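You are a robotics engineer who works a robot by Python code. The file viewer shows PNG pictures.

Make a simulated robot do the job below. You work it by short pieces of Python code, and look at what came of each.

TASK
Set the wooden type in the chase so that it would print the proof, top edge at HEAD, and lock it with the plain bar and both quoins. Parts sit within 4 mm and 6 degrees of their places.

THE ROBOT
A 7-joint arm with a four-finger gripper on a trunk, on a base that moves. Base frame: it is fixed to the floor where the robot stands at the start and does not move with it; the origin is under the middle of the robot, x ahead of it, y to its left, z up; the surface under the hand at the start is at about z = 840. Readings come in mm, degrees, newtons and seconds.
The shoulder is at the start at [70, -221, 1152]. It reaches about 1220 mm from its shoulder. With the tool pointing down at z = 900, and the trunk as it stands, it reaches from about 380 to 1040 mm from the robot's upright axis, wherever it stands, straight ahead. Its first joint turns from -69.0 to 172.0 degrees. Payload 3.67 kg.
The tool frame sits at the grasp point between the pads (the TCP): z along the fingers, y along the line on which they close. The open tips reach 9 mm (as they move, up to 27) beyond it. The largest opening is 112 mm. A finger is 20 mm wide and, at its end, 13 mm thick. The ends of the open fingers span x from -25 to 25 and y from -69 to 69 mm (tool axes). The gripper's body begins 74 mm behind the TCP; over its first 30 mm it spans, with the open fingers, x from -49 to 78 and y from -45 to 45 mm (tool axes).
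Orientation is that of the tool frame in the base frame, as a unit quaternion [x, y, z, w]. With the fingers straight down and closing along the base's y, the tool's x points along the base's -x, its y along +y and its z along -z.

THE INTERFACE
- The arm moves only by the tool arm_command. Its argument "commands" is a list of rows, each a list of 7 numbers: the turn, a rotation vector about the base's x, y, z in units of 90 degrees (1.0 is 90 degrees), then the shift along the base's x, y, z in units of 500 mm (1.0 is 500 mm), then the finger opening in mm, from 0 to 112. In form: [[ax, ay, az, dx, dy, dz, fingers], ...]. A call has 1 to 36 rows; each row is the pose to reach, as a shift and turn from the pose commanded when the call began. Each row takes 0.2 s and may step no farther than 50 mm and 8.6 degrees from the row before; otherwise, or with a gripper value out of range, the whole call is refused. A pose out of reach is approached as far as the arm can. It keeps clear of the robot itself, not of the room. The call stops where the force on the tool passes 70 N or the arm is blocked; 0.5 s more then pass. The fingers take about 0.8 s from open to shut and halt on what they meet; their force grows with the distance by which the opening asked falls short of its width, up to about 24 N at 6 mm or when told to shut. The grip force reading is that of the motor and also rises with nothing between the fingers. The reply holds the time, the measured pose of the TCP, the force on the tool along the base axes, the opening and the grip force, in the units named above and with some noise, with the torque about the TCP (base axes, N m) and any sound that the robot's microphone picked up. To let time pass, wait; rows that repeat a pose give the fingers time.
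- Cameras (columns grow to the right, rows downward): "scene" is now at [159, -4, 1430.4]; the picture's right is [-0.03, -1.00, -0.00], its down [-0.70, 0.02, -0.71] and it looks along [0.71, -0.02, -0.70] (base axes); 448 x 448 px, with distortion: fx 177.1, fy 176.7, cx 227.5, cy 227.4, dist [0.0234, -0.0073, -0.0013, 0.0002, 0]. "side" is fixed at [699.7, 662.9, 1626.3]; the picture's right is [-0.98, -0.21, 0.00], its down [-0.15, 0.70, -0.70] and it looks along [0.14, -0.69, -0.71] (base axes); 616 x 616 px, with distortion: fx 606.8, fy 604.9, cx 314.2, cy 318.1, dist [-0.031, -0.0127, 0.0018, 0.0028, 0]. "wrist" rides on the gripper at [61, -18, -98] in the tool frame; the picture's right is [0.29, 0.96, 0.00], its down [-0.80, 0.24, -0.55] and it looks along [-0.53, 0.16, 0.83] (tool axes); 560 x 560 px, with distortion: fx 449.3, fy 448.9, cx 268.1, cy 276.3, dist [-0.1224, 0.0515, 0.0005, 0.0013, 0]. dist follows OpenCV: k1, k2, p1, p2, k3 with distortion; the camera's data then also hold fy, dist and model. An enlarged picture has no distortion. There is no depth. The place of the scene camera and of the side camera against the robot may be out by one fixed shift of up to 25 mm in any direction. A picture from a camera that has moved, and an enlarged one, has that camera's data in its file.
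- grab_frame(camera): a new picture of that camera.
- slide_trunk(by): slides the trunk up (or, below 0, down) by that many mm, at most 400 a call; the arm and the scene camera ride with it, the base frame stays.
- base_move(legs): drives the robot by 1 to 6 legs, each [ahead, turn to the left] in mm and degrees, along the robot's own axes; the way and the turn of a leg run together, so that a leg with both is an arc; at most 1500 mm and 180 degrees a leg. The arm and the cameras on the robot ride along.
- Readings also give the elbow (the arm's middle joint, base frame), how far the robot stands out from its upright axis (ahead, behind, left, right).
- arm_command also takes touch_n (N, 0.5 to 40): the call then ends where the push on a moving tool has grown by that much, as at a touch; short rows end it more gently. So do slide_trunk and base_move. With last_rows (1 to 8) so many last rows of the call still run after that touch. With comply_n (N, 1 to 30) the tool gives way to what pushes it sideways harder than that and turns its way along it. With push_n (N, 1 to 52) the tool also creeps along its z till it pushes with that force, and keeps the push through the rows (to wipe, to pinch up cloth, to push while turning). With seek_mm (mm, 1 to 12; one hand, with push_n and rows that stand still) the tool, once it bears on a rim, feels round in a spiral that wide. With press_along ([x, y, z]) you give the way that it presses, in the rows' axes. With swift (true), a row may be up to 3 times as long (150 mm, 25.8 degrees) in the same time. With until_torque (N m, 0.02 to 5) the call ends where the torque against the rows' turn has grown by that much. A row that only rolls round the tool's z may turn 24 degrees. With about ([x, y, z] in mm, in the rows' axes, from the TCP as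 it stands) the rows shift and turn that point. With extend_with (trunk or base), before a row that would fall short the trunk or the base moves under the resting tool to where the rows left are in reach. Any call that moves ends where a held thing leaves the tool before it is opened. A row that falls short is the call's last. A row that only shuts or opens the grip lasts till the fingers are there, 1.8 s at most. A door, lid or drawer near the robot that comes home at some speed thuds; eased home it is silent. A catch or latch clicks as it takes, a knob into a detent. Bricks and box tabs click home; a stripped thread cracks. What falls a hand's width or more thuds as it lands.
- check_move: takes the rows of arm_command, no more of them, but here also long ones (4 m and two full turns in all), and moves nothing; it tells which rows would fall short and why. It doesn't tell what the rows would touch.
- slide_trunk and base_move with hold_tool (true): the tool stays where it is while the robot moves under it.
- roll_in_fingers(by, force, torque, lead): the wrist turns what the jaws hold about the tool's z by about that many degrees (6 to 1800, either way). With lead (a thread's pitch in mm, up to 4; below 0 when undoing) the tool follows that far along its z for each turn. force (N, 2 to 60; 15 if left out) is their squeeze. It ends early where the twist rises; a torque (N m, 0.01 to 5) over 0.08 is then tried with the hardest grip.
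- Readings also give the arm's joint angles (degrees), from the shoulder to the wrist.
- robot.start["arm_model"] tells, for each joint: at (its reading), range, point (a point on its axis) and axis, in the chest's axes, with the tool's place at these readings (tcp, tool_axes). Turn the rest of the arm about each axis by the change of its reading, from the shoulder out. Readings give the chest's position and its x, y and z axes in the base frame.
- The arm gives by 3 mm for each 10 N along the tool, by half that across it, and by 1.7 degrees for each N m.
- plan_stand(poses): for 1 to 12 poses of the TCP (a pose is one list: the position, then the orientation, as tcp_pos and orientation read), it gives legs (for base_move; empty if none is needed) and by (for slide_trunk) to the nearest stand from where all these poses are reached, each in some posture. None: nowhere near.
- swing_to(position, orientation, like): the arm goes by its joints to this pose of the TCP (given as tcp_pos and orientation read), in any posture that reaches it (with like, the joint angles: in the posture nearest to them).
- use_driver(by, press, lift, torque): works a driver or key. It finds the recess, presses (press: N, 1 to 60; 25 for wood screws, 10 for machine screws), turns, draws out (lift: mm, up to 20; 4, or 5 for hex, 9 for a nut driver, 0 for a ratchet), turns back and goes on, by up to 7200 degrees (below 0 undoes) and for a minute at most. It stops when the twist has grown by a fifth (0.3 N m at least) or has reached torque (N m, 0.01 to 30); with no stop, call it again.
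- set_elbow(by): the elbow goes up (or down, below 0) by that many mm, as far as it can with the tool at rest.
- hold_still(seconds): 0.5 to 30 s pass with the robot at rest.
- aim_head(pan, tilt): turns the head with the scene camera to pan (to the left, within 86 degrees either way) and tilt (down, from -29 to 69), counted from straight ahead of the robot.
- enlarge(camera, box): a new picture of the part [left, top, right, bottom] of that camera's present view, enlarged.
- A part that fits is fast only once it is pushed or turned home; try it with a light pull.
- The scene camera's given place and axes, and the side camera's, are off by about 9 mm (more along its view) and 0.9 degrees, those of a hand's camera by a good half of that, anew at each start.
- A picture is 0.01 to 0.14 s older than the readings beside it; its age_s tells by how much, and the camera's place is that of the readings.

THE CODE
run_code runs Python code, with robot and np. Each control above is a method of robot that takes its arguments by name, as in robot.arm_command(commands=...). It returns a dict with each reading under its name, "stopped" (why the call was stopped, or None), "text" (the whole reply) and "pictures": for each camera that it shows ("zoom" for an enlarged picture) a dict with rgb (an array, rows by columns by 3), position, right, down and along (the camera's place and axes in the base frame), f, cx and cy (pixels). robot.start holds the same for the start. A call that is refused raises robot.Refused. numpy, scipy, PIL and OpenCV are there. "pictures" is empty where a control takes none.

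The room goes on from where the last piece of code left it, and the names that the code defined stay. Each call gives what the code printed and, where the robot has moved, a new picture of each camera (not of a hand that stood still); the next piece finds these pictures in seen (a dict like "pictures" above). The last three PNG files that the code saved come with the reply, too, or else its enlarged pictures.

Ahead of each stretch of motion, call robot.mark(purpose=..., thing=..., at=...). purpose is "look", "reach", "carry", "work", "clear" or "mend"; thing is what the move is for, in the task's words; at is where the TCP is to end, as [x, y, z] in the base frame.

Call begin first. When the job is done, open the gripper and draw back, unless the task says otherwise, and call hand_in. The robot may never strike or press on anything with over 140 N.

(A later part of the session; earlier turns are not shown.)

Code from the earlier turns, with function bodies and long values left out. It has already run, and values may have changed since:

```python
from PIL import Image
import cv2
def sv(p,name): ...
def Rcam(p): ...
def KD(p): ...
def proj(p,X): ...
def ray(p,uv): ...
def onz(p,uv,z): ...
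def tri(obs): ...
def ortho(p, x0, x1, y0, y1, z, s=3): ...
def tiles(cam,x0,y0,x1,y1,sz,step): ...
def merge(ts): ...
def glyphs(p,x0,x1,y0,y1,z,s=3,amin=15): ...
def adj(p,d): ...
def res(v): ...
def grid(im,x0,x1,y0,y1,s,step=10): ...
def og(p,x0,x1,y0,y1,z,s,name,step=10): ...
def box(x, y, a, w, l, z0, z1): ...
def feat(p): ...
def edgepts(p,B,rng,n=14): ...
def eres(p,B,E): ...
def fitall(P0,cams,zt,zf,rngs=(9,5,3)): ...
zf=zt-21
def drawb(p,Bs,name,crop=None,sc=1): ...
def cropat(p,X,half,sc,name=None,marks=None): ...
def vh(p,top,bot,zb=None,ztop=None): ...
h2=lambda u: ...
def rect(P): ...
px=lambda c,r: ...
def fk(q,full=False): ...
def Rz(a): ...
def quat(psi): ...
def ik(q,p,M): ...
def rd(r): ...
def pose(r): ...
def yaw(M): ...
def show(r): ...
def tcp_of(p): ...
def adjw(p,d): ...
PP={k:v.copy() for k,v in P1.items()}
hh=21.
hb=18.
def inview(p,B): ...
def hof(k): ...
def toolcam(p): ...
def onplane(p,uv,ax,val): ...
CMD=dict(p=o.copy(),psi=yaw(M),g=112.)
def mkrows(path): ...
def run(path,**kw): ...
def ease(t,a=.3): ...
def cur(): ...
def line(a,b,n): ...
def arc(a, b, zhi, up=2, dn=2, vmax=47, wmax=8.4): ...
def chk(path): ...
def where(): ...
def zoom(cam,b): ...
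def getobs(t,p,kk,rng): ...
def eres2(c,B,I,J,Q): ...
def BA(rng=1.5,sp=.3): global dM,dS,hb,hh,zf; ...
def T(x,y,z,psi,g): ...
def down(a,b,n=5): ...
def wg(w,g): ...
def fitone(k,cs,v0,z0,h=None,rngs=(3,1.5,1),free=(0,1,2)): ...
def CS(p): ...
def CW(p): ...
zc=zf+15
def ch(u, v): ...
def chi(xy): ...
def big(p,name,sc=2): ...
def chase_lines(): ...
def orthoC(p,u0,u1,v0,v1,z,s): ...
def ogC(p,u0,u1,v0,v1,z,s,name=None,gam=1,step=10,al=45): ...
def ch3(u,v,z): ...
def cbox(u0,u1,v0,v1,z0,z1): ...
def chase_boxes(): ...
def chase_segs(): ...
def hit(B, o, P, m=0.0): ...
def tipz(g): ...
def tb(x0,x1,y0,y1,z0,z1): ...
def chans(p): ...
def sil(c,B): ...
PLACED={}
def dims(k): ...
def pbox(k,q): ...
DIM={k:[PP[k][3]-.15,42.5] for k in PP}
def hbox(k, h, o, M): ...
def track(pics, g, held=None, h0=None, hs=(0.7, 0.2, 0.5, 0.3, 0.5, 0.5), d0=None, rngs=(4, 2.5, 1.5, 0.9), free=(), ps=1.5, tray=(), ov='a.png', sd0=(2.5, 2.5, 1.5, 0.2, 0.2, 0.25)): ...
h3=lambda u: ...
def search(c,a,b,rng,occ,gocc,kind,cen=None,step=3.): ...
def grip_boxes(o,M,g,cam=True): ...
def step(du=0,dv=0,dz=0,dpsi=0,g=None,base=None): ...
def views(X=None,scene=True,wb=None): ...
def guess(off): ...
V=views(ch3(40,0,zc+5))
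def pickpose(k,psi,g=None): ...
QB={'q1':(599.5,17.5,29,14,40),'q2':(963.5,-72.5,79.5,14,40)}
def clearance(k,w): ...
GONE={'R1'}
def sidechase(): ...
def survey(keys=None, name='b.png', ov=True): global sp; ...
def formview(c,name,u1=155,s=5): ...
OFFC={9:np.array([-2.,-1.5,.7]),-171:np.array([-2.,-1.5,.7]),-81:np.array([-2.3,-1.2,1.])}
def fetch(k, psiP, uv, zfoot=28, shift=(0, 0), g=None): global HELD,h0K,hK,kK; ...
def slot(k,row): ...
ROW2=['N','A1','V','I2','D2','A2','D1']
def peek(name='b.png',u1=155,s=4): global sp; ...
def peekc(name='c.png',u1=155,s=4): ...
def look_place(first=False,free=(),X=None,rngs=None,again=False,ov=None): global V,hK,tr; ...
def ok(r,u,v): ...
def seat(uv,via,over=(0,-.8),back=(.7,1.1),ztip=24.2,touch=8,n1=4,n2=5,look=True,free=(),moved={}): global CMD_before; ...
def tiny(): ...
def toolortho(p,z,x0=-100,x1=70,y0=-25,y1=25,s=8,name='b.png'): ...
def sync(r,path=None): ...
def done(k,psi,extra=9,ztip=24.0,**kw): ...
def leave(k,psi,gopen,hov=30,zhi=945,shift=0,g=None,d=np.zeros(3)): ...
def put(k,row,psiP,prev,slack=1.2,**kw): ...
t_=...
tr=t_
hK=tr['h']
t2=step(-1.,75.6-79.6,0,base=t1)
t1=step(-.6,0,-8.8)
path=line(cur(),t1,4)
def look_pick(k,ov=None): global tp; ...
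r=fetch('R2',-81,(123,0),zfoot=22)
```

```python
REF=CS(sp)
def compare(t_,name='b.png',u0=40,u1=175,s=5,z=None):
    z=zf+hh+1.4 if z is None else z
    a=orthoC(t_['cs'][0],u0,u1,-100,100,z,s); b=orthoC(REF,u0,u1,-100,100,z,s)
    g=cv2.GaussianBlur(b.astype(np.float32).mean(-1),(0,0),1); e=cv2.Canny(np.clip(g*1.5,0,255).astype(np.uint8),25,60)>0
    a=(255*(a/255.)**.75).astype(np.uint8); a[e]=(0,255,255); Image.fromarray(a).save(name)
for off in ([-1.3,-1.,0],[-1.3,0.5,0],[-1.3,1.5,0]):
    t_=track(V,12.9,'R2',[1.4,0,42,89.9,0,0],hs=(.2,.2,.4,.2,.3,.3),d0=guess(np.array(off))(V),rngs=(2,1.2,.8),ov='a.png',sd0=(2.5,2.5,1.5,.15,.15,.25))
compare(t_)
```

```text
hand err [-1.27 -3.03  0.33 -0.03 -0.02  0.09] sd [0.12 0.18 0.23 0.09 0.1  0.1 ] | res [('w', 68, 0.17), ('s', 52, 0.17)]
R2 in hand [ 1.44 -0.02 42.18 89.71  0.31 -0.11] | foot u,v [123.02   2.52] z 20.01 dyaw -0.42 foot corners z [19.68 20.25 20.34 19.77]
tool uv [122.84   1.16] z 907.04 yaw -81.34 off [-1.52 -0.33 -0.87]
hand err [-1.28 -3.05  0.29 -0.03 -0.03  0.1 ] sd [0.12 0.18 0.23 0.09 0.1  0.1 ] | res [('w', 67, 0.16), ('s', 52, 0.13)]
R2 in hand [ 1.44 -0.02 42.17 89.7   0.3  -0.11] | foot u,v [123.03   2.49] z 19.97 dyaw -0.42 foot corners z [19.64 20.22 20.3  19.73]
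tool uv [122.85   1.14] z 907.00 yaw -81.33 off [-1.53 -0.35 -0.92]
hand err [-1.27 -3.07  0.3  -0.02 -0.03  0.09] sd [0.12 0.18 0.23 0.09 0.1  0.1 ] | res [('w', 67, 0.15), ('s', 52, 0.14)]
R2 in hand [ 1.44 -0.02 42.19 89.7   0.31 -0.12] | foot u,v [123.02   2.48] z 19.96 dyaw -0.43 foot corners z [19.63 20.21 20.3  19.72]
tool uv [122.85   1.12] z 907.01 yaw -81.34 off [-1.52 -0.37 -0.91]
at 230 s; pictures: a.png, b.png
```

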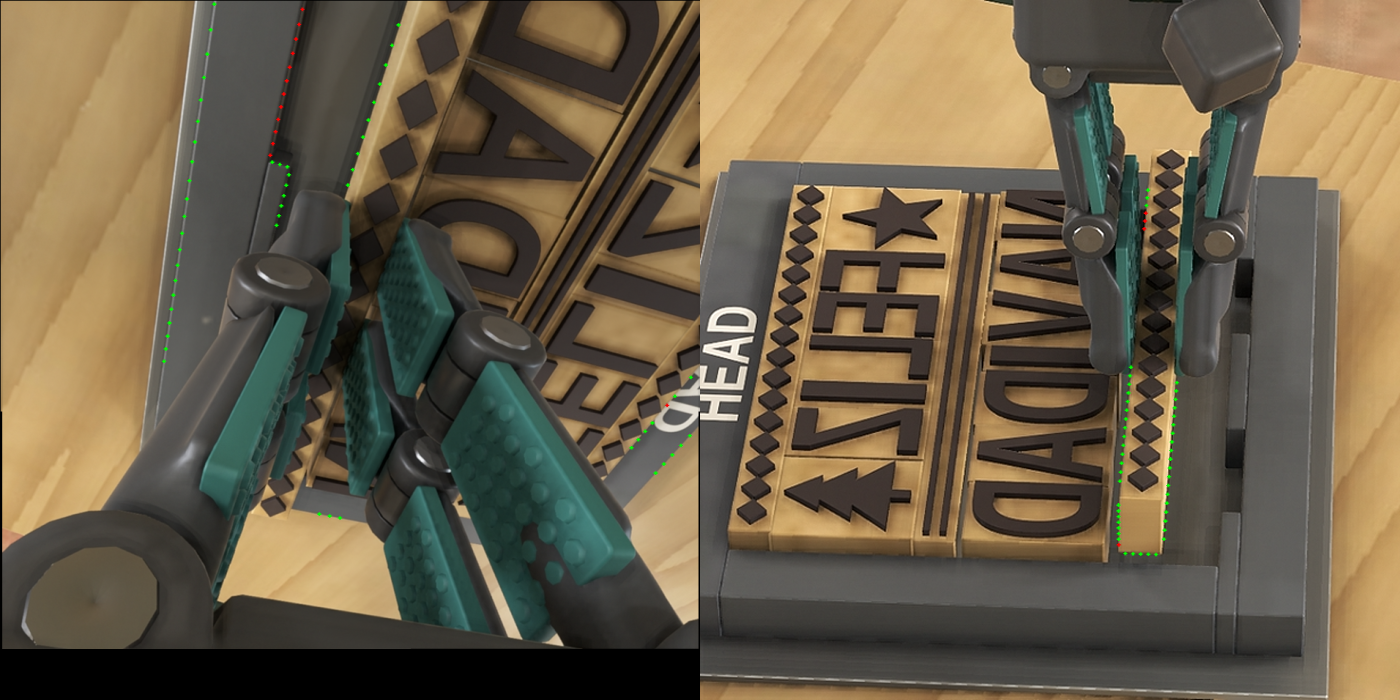

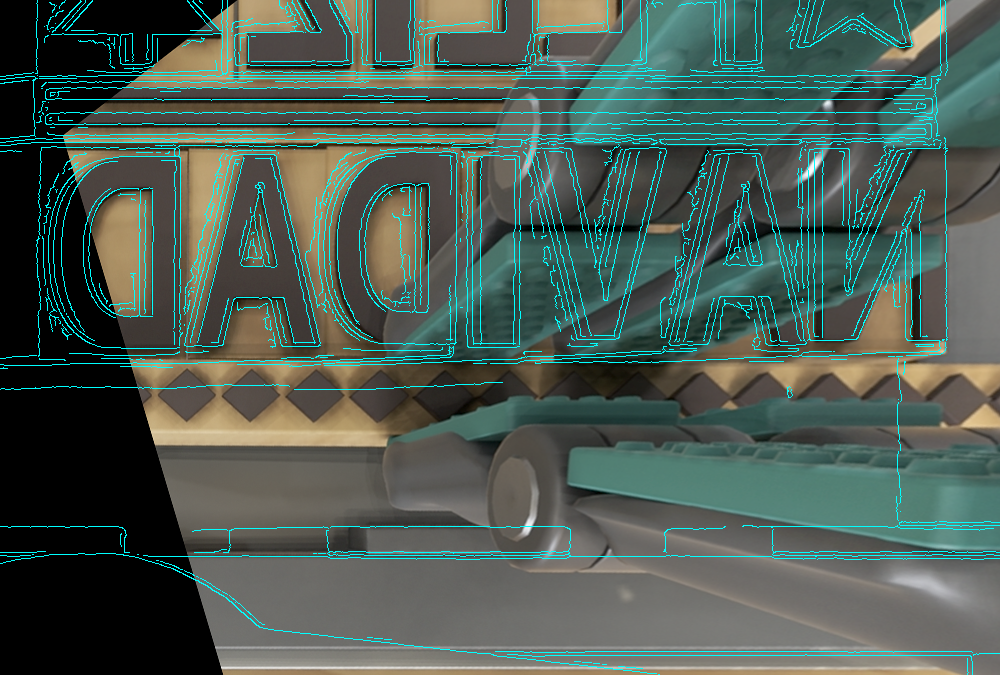

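```python
tr=t_; hK=tr['h']
t1=step(-2,-2.8,-2.6,.35); r=run(line(cur(),t1,2))
look_place(X=ch3(90,0,zc+8),rngs=(2,1.2,.8),ov='a.png')
```

```text
t 231.1 pos [ 895.4 -328.2  903.9] yaw -80.76 lean [-0.25  0.06] F [1.1, 0.4, 0.0] T [-0.04, -0.02, 0.01] gap 12.9 ff 23.9 q [124.8, 57.5, 39.2, 100.2, 105.2, 67.8, -59.4] STOP: None
hand err [-2.02 -1.34  1.08  0.13 -0.06  0.21] sd [0.13 0.19 0.23 0.1  0.11 0.1 ] | res [('w', 72, 0.08), ('s', 48, 0.09)]
R2 in hand [ 1.47 -0.07 42.22 89.49  0.51 -0.26] | foot u,v [121.03  -0.13] z 18.44 dyaw -0.04 foot corners z [17.98 18.76 18.91 18.13]
tool uv [120.67  -1.52] z 905.52 yaw -80.74 off [-1.37 -0.19  0.2 ]
at 231 s; pictures: scene, wrist, side, a.png
```

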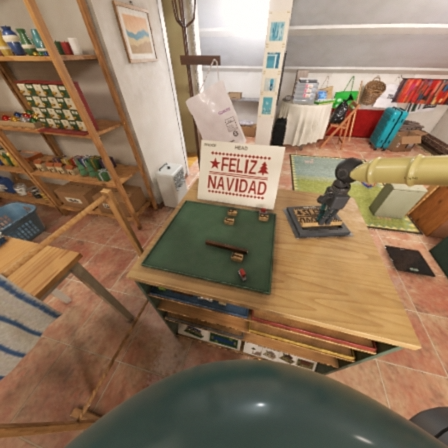

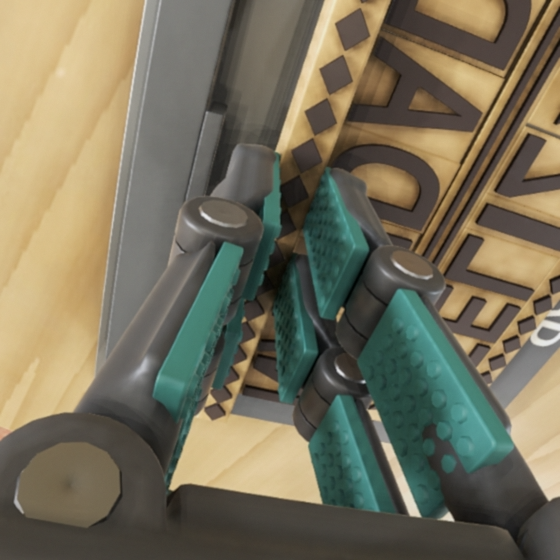

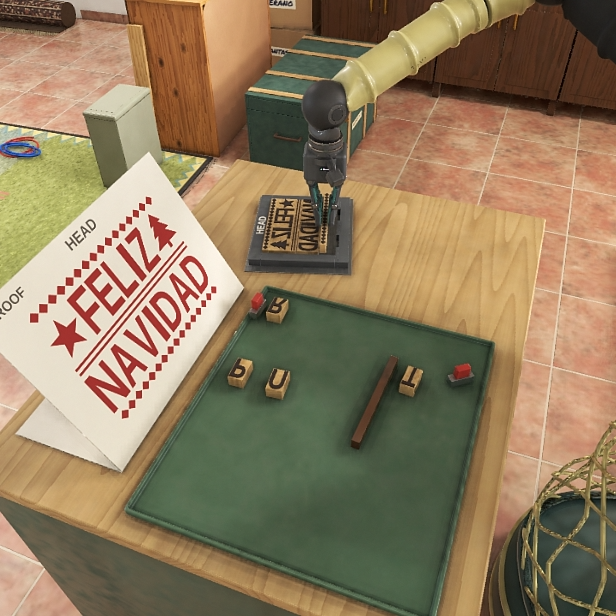

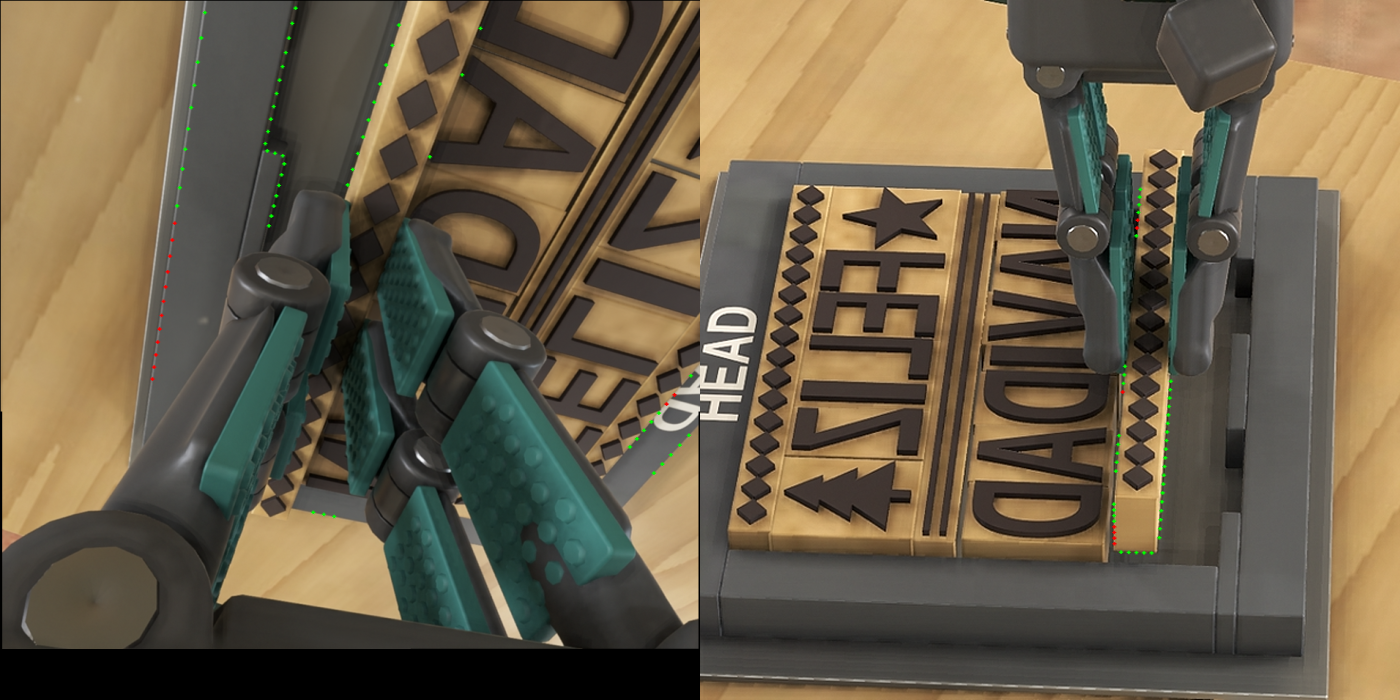

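```python
r=seat((116.5,-.3),(120.3,-.3),over=(-.6,0),back=(1.3,0),ztip=24.6,touch=7,n1=4,n2=5,moved={k:(89.1,) for k in ROW2},look=False)
look_place(X=ch3(90,0,zc+8),rngs=(2,1.2,.8),ov='a.png'); print('tips',tr['o'][2]-tipz(13)-zf)
```

```text
foot goes to z 9.0
t 233.8 pos [ 898.5 -327.1  895.5] yaw -80.76 lean [-0.09  0.07] F [-0.8, 0.9, 0.7] T [0.0, 0.0, -0.03] gap 12.9 ff 24.2 q [123.8, 57.2, 39.2, 99.6, 105.1, 66.9, -59.6] STOP: None
hand err [-1.61 -2.1   0.15  0.1  -0.03  0.25] sd [0.15 0.2  0.28 0.11 0.14 0.1 ] | res [('w', 75, 0.22), ('s', 19, 0.06)]
R2 in hand [ 1.46  0.02 42.11 89.36  1.    0.14] | foot u,v [117.36  -0.82] z 8.74 dyaw 0.00 foot corners z [8.64 8.59 8.84 8.9 ]
tool uv [116.96  -2.24] z 895.70 yaw -80.57 off [-1.4  -0.74 -0.14]
tips 24.251578747168992
at 234 s; pictures: scene, wrist, side, a.png
```

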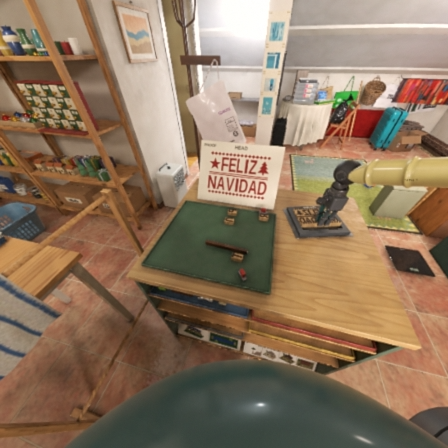

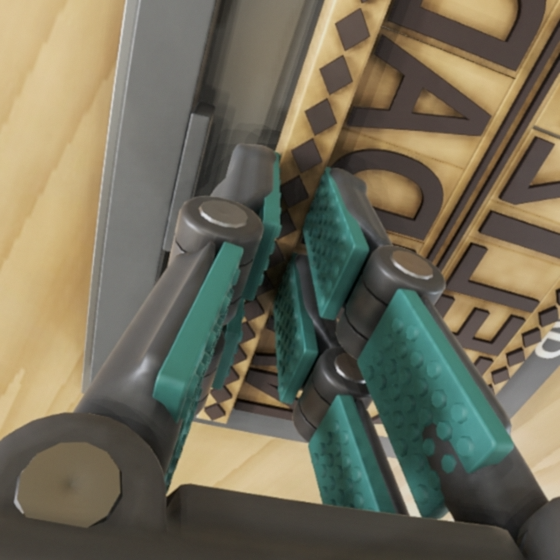

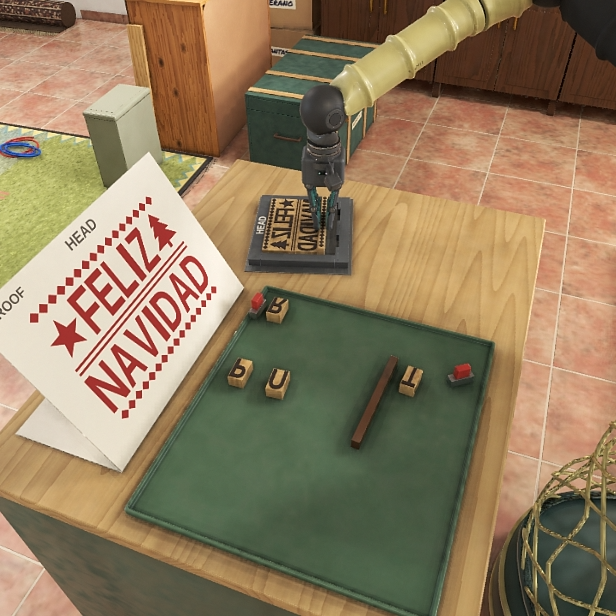

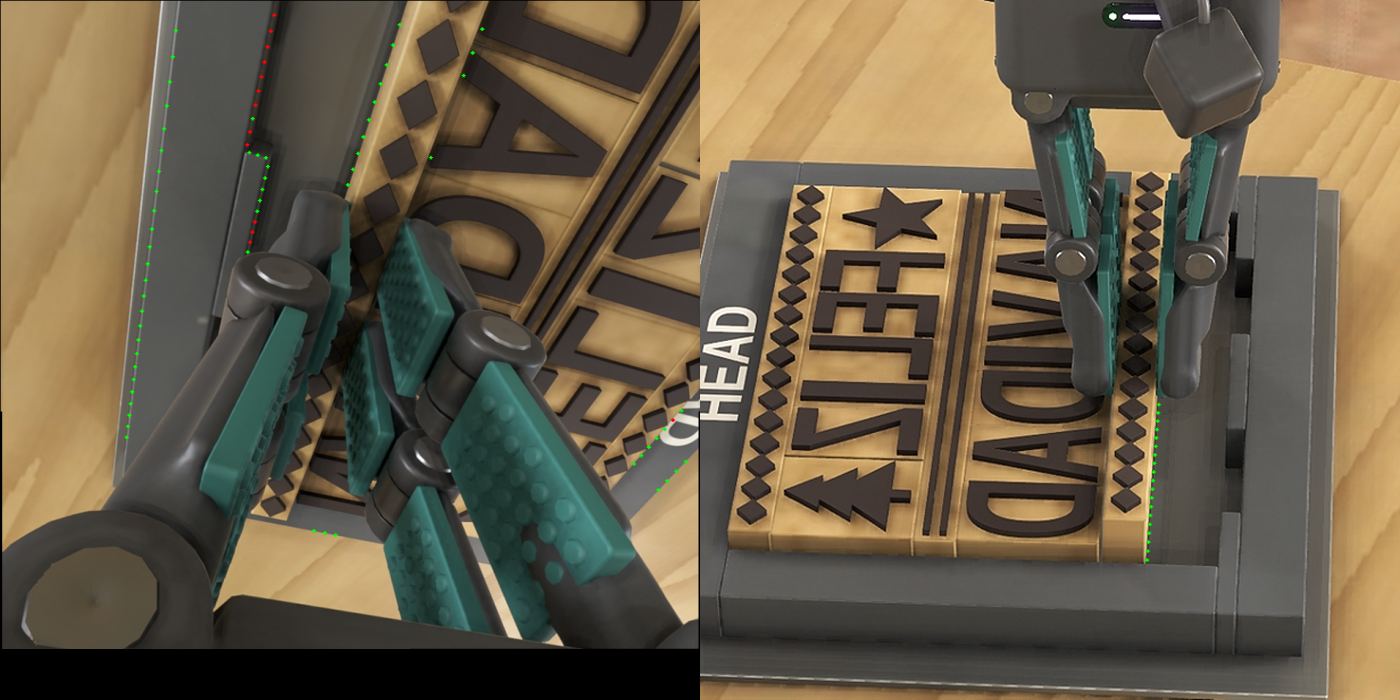

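```python
PLACED['R2']=np.r_[tr['uv'],0.]
GD=6.0
r=leave('bar',PP['bar'][2]-90,22,g=24,hov=32); look_pick('bar',ov='b.png'); peek('a.png',u1=160,s=5); print(hb,PP['bar'])
```

```text
finger clearance [(11.2, 'T'), (39.9, 'T')]
every row is in reach 16
t 234.4 pos [ 898.7 -326.9  895.9] yaw -80.76 lean [-0.09  0.07] F [0.0, 0.1, 0.1] T [0.01, -0.01, -0.01] gap 22.4 ff 0.1 q [123.8, 57.1, 39.2, 99.6, 105.2, 66.9, -59.6] STOP: None
t 238.0 pos [727.2  91.7 913.1] yaw -101.61 lean [0. 0.] F [-1.2, -0.7, -0.3] T [0.02, 0.02, 0.02] gap 23.1 ff 0.1 q [122.7, 21.7, 49.7, 115.7, 110.0, 55.2, 6.6] STOP: None
hand err [ 0.43 -1.93 -0.27 -0.04 -0.06  0.11] sd [0.22 0.43 0.38 0.19 0.19 0.08] | res [('w', 59, 0.05)]
tool uv [221.36 437.62] z 914.57 yaw -101.67 off [-0.1  -1.51 -1.22]
18.33329446208022 [726.37  90.02 -11.59 180.57  12.66]
at 238 s; pictures: scene, wrist, side, b.png, a.png
```

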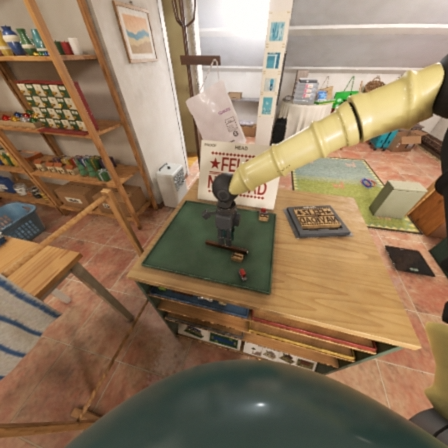

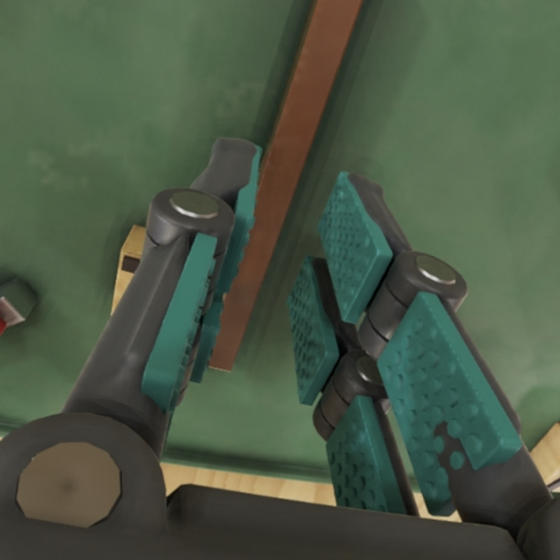

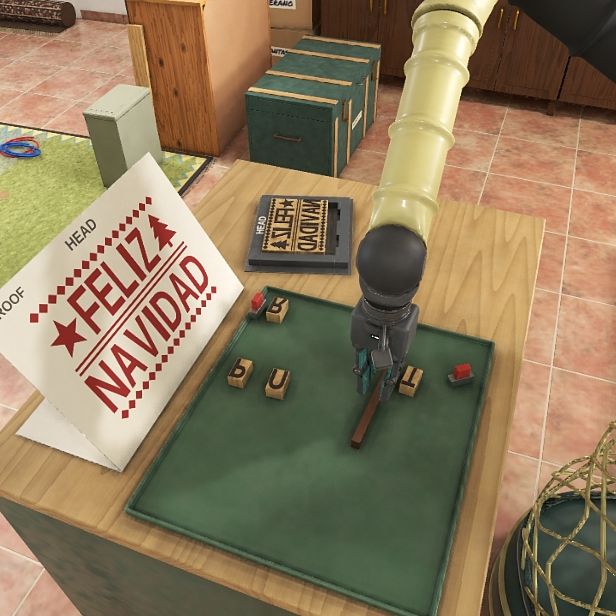

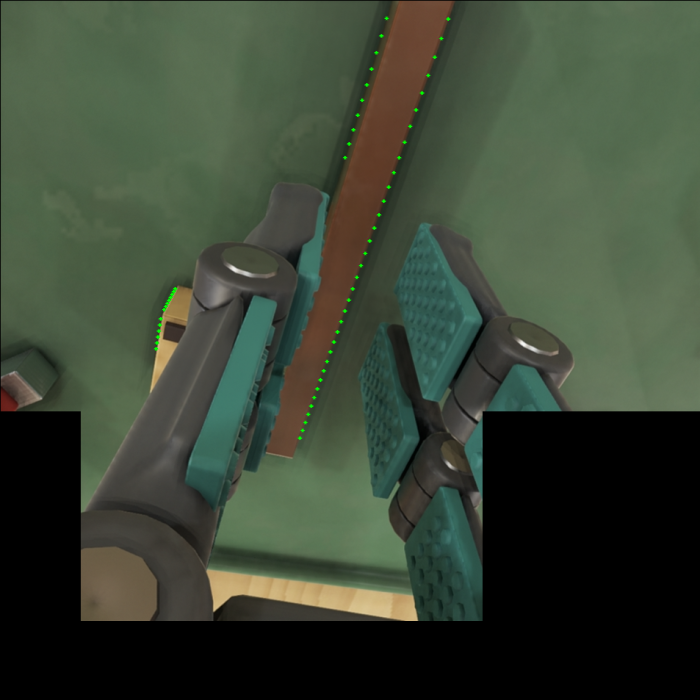

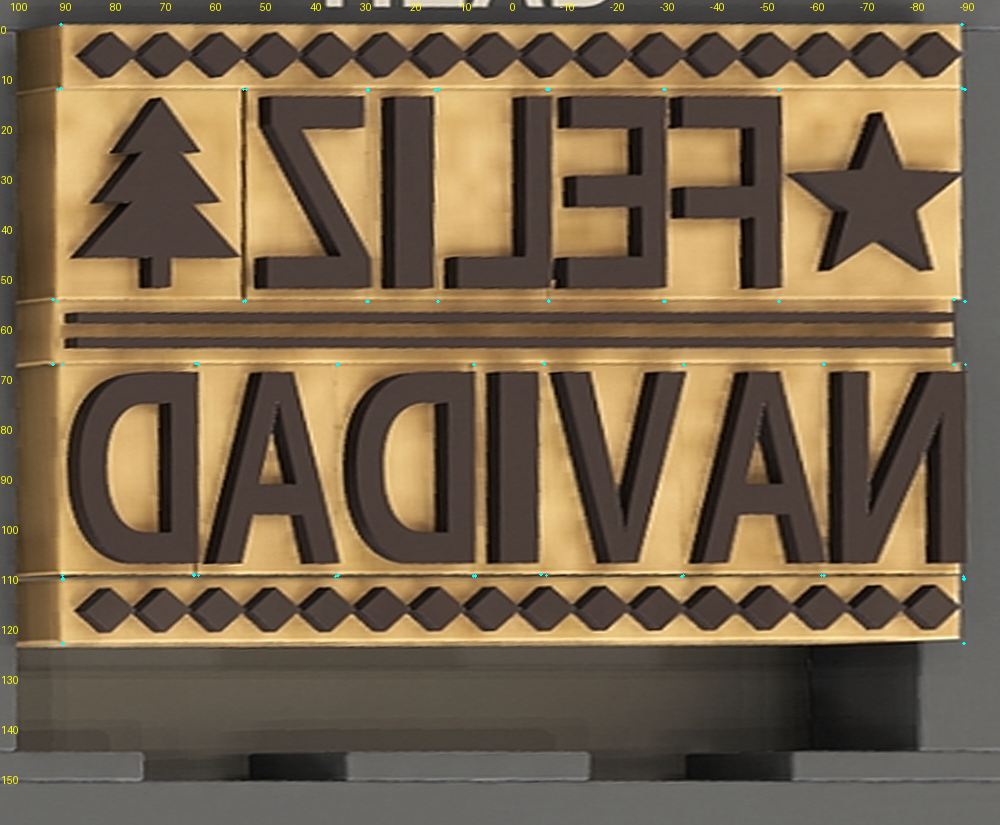

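```python
zb=zoom('side',[330,380,434,484]); B=box(*PP['bar'],zf,zf+hb); c=CS(zb); uv=proj(c,B[[1,2,5,6,0,3,4,7]]); print(uv)
cc=cropat(c,B[[0,3,4,7]].mean(0),70,5); drawb(cc,[B],'a.png')
zq1=zoom('side',[410,320,514,424]); zq2=zoom('side',[210,255,314,359])
q1c=cropat(CS(zq1),[599.5,17.5,zf+15],110,4,'b.png'); q2c=cropat(CS(zq2),[963.5,-72.5,zf+15],110,4,'c.png')
```

```text
[[ 359.76 -146.09]
 [ 402.85 -132.48]
 [ 354.31 -103.35]
 [ 396.83  -89.77]
 [ 125.25  355.57]
 [ 173.05  373.04]
 [ 122.47  396.59]
 [ 169.57  413.97]]
at 238 s; pictures: a.png, b.png, c.png
```

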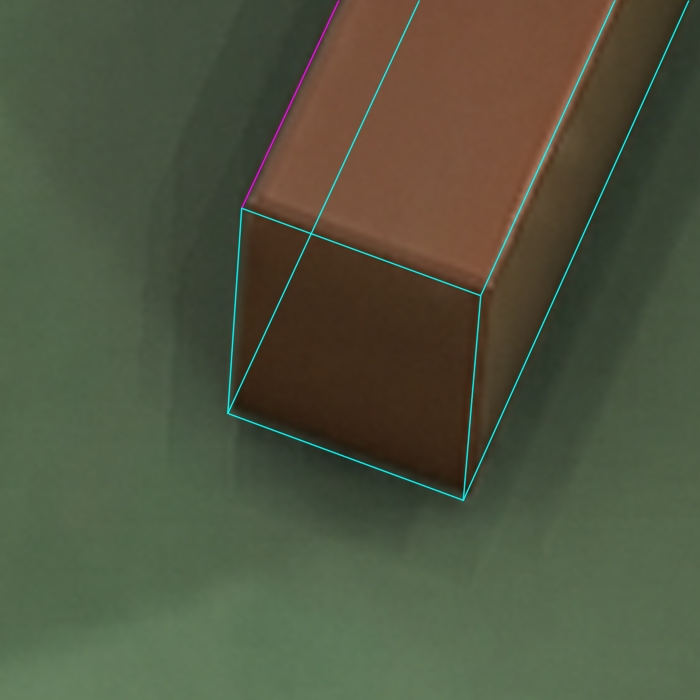

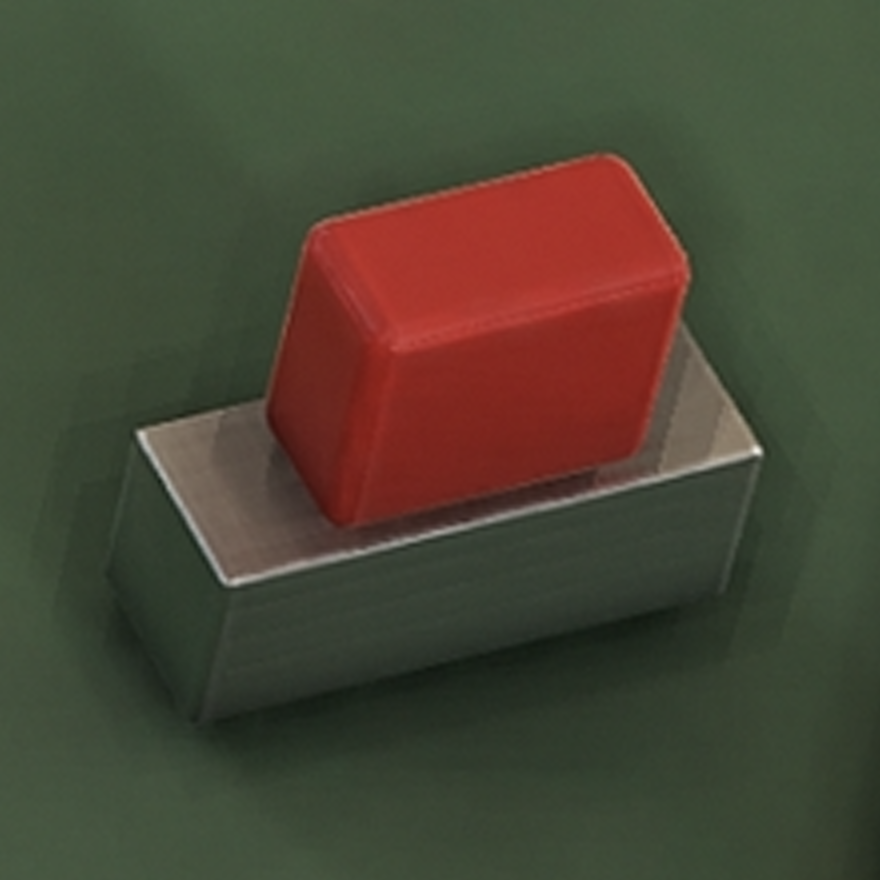

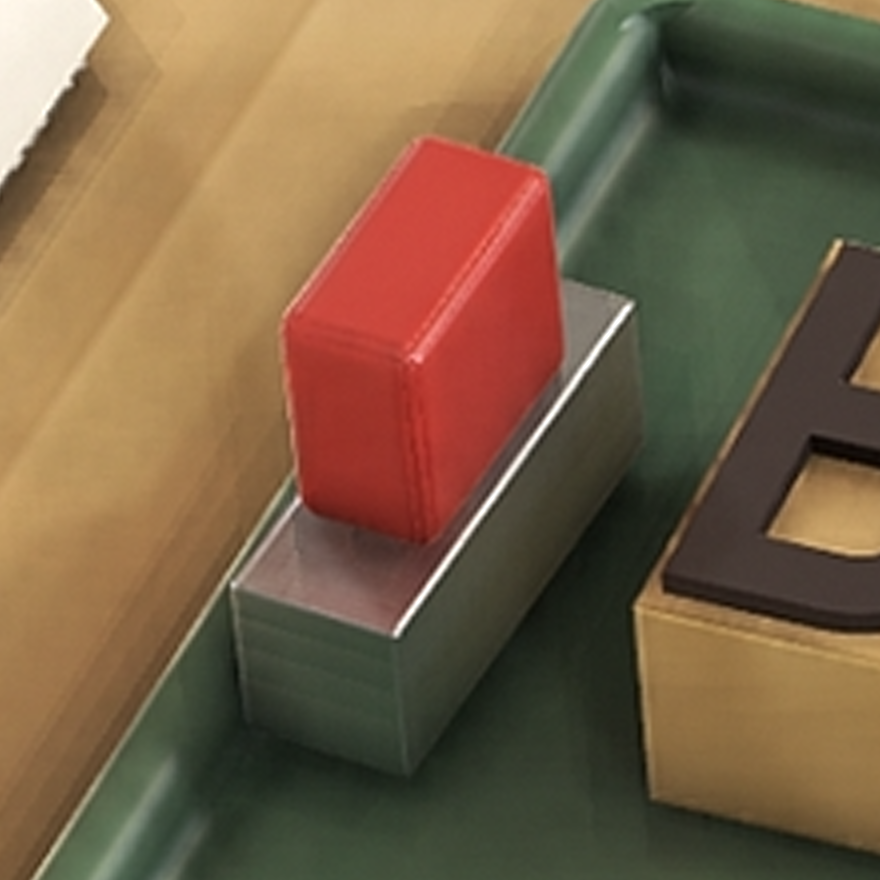

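```python
hb=18.9; DIM['bar']=[180.2,12.8]; PP['bar'][:2]+=[-.15,0]
REF=CS(sp); PLACED['R2']=np.array([116.7,-.4,.1])
OFFC[-81]=np.array([-1.4,-.7,-.3])
r=fetch('bar',-81,(134,0),zfoot=23,g=24)
h0K=h0K.copy()
V=views(ch3(100,0,zc+8),scene=False,wb=([0,0,330,330],[230,0,560,330],[0,190,330,520],[230,190,560,520]))
tr=track(V,12.8,'bar',h0K,hs=(2,.2,.6,.3,.4,.4),d0=guess(OFFC[-81])(V),rngs=(2.5,2,1.2,.8),ov='a.png',sd0=(2.5,2.5,1.5,.15,.15,.25)); hK=tr['h']
toolortho(V[0][1],hK[2]-hb,name='c.png'); compare(tr)
```

```text
every row is in reach 16 letter top at 0.0
t 239.6 pos [727.   94.7 885.1] yaw -101.61 lean [0. 0.] F [0.5, 0.1, -0.2] T [0.02, -0.01, 0.01] gap 12.8 ff 24.0 q [120.7, 20.5, 48.5, 115.3, 107.8, 53.2, 8.0] STOP: None
t 243.3 pos [ 882.5 -327.4  907. ] yaw -81.24 lean [-0.25  0.06] F [0.6, -0.4, 0.3] T [-0.02, 0.02, 0.0] gap 12.8 ff 24.8 q [126.5, 58.4, 37.9, 102.3, 104.9, 67.7, -58.1] STOP: None
hand err [-1.76 -1.58  0.21  0.05 -0.13  0.01] sd [0.14 0.18 0.25 0.1  0.1  0.11] | res [('w', 59, 0.04), ('s', 50, 0.06)]
bar in hand [-0.63 -0.21 39.59 89.85 -0.12  0.05] | foot u,v [133.97  -0.35] z 22.98 dyaw -0.21 foot corners z [23.   22.97 22.95 22.99]
tool uv [133.76   0.29] z 907.42 yaw -81.27 off [-1.2  -0.38 -0.24]
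at 243 s; pictures: scene, wrist, side, a.png, c.png, b.png
```

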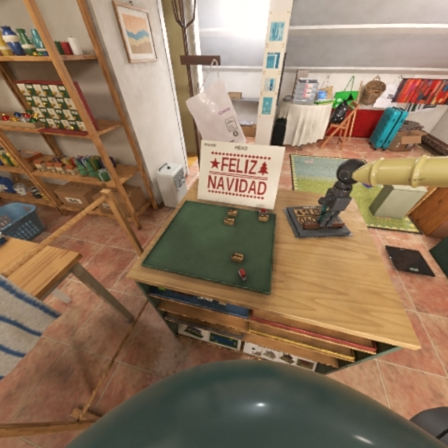

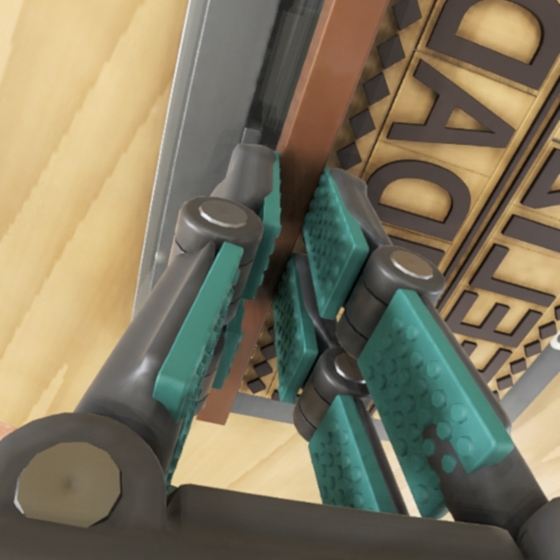

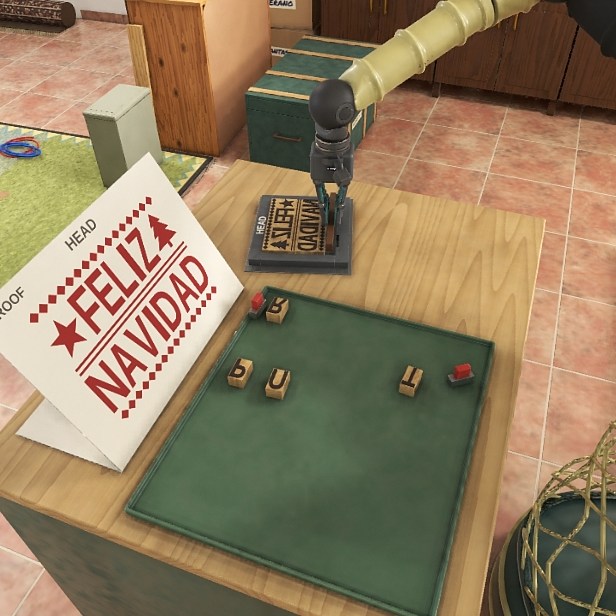

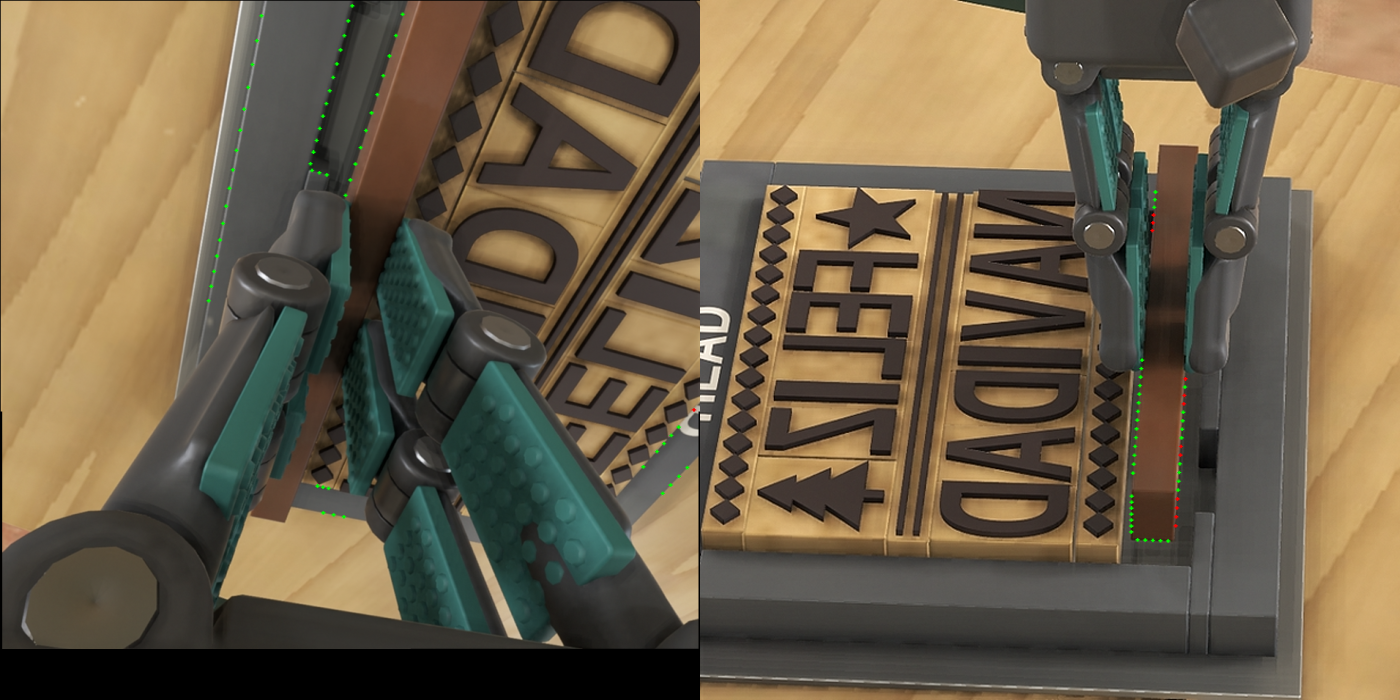

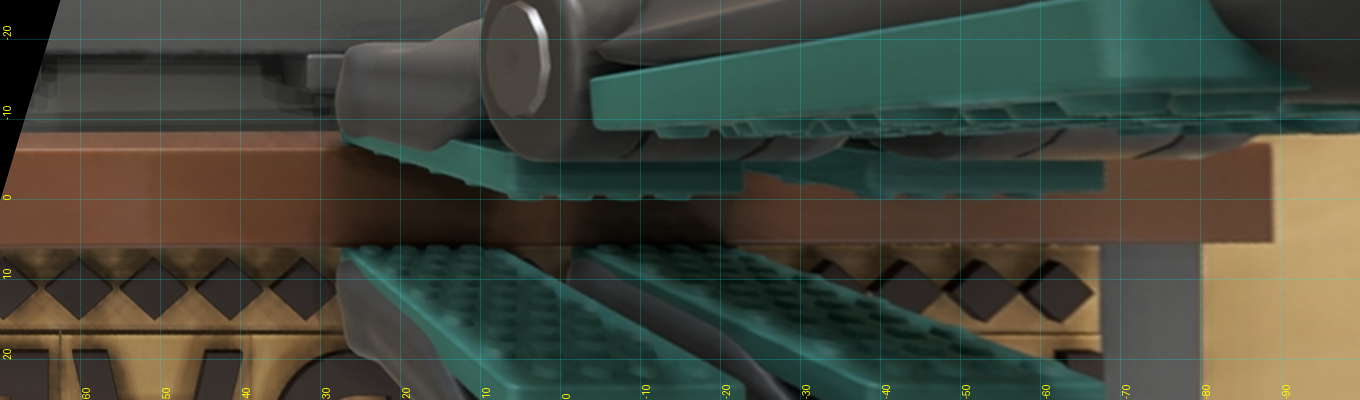

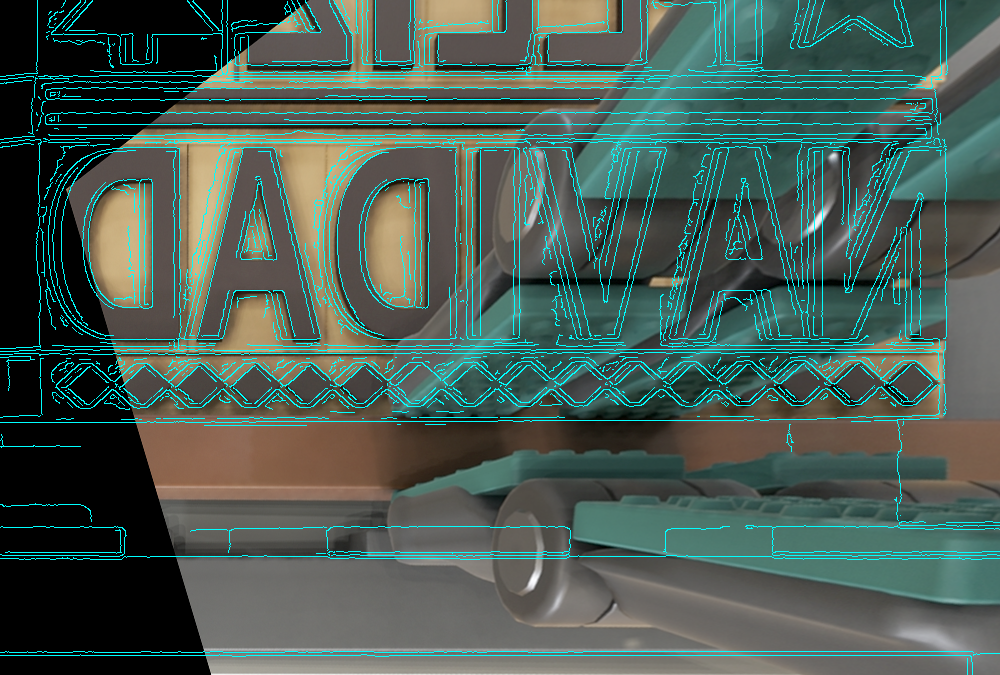

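```python
r=seat((129.3,-.45),(133.5,-.45),over=(-.7,0),back=(1.3,0),ztip=24.5,touch=7,n1=5,n2=5,moved={'R2':(116.5,)},look=False)
look_place(X=ch3(100,0,zc+8),rngs=(2,1.2,.8),ov='a.png'); print('tips',tr['o'][2]-tipz(13)-zf)
```

```text
foot goes to z 11.5
t 246.1 pos [ 884.9 -327.2  894.4] yaw -81.24 lean [-0.17  0.15] F [0.0, 0.2, 0.6] T [0.04, 0.0, 0.01] gap 12.8 ff 24.5 q [125.3, 57.9, 37.9, 101.7, 104.7, 66.6, -58.2] STOP: None
hand err [-1.2  -1.24  0.3   0.2  -0.07 -0.21] sd [0.13 0.19 0.3  0.11 0.13 0.12] | res [('w', 51, 0.12), ('s', 24, 0.55)]
bar in hand [-0.62 -0.33 39.66 89.65 -0.34 -0.05] | foot u,v [130.4   -0.45] z 10.82 dyaw -0.57 foot corners z [10.92 10.77 10.72 10.87]
tool uv [130.08   0.12] z 895.33 yaw -81.44 off [-1.58 -0.51 -0.86]
tips 23.878871854503927
at 246 s; pictures: scene, wrist, side, a.png
```

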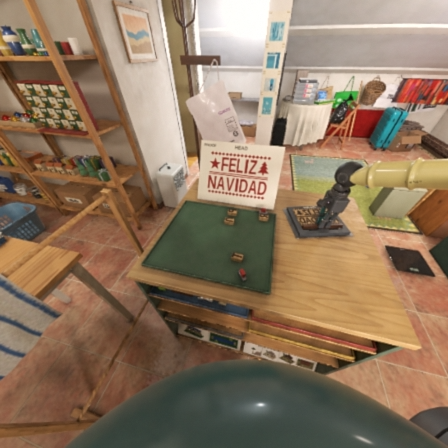

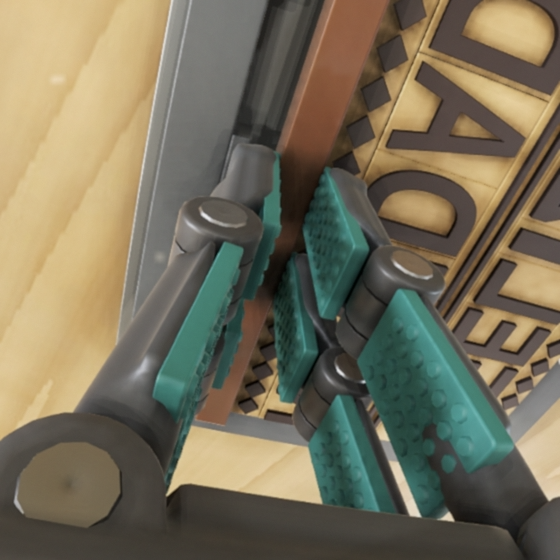

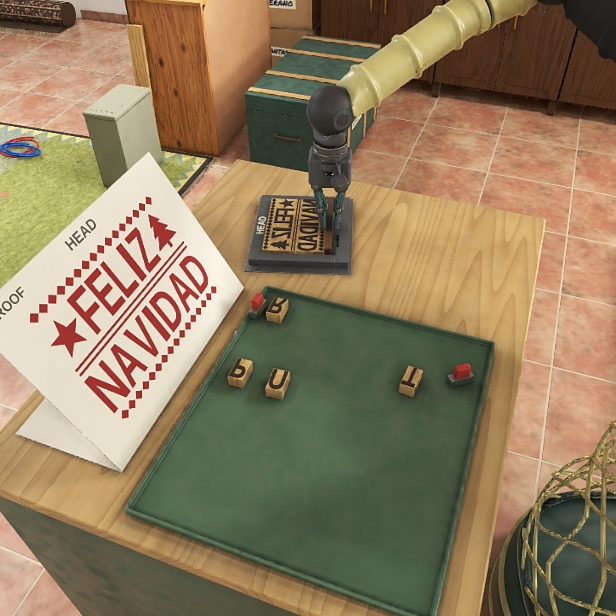

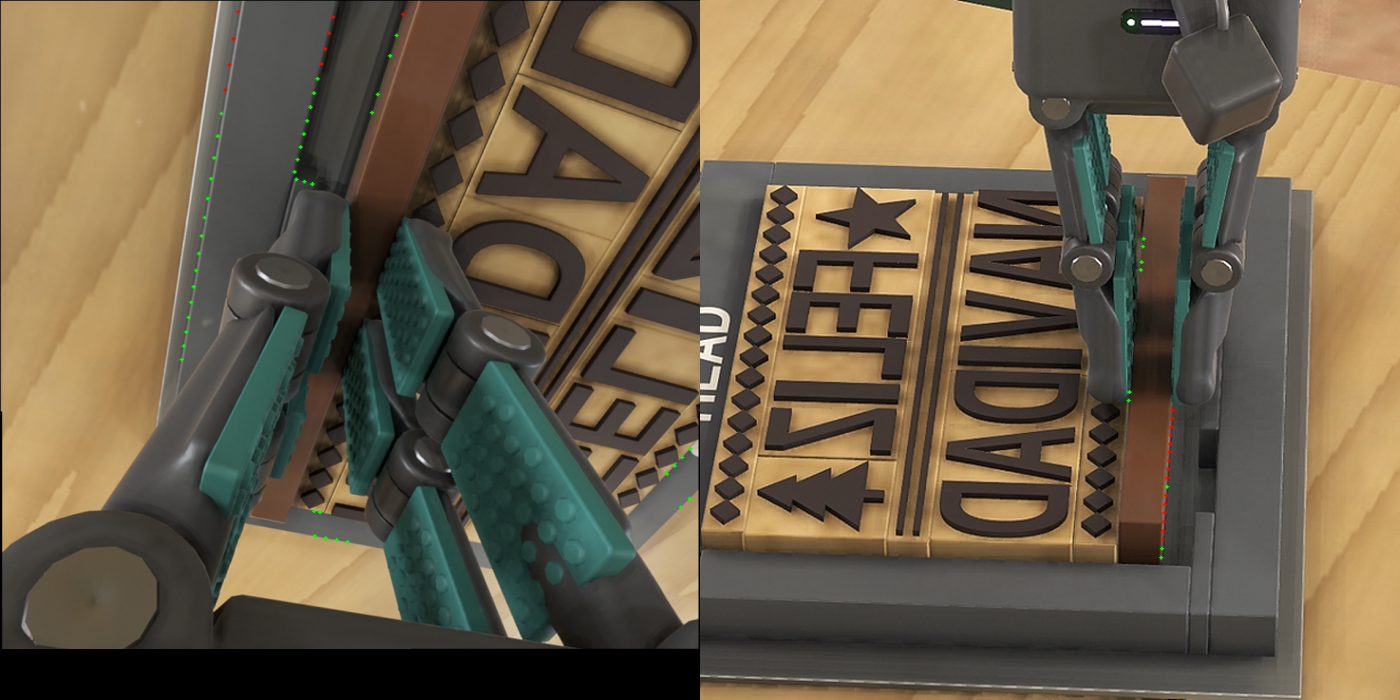

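```python
zq=zf+15.1
for nm,c,pts in (('q1',q1c,[(137,431),(226,585),(763,453)]),('q2',q2c,[(232,586),(397,638),(636,301)])):
    P=onz(c,pts,zq); rect(P); ctr=(P[0]+P[2])[:2]/2; d=P[2]-P[1]; e=P[1]-P[0]; a=(np.degrees(np.arctan2(d[1],d[0]))%180*3+(np.degrees(np.arctan2(e[1],e[0]))+90)%180)/4
    QB[nm]=(ctr[0],ctr[1],a,14,40); print(nm,QB[nm])
print(vh(q2c,(409,358),(421,546),zq),vh(q1c,(393,347),(348,528),zq))
rect(onz(q2c,[(281,322),(412,360),(552,168),(421,133)],zq+19))
PLACED['bar']=np.r_[tr['uv'],0.]
x,y,a=QB['q2'][:3]; ZG=zf+24.6+26.6
r=leave([x,y,ZG,a-180,24],a-180,22,hov=26,zhi=950)
peek('a.png',u1=160,s=5)
wq=merge([zoom('wrist',b) for b in ([120,60,400,340],)]); big(wq,'b.png',2)
```

```text
[[619.9, 20.8, 860.0], [613.2, 33.1, 860.0], [578.1, 13.9, 860.0]] sides [14.  40.  42.3] dirs [ 118.5 -151.3    9.4]
q1 (np.float64(598.9726240684811), np.float64(17.366786544105594), np.float64(28.630166105479688), 14, 40)
[[974.7, -53.9, 860.0], [960.9, -51.1, 860.0], [953.1, -90.6, 860.0]] sides [14.1 40.2 42.5] dirs [ 168.5 -101.2   59.5]
q2 (np.float64(963.9311339364182), np.float64(-72.2773438614978), np.float64(78.74596518385319), 14, 40)
(array([961.91, -61.08, 859.95]), np.float64(19.613202824572113), array([-6.73,  0.67])) (array([605.38,  26.42, 859.95]), np.float64(19.05420779485769), array([0.96, 0.24]))
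[[972.2, -63.7, 879.0], [961.4, -61.7, 879.0], [956.8, -84.3, 879.0], [967.7, -86.0, 879.0]] sides [11.  23.1 11.  22.8] dirs [ 169.7 -101.4   -9.    78.6]
every row is in reach 12
t 246.7 pos [ 885.1 -326.9  894.8] yaw -81.24 lean [-0.17  0.15] F [-0.9, -0.6, 0.0] T [0.02, 0.05, 0.03] gap 21.9 ff 0.1 q [125.3, 57.9, 37.9, 101.7, 104.8, 66.6, -58.3] STOP: None
t 249.7 pos [966.2 -70.3 920.3] yaw -101.36 lean [ 0.07 -0.09] F [-0.5, 0.1, -0.7] T [-0.01, -0.02, -0.01] gap 24.1 ff 0.0 q [117.0, 31.4, 46.1, 88.7, 116.1, 63.9, -28.1] STOP: None
at 250 s; pictures: scene, wrist, side, a.png, b.png
```

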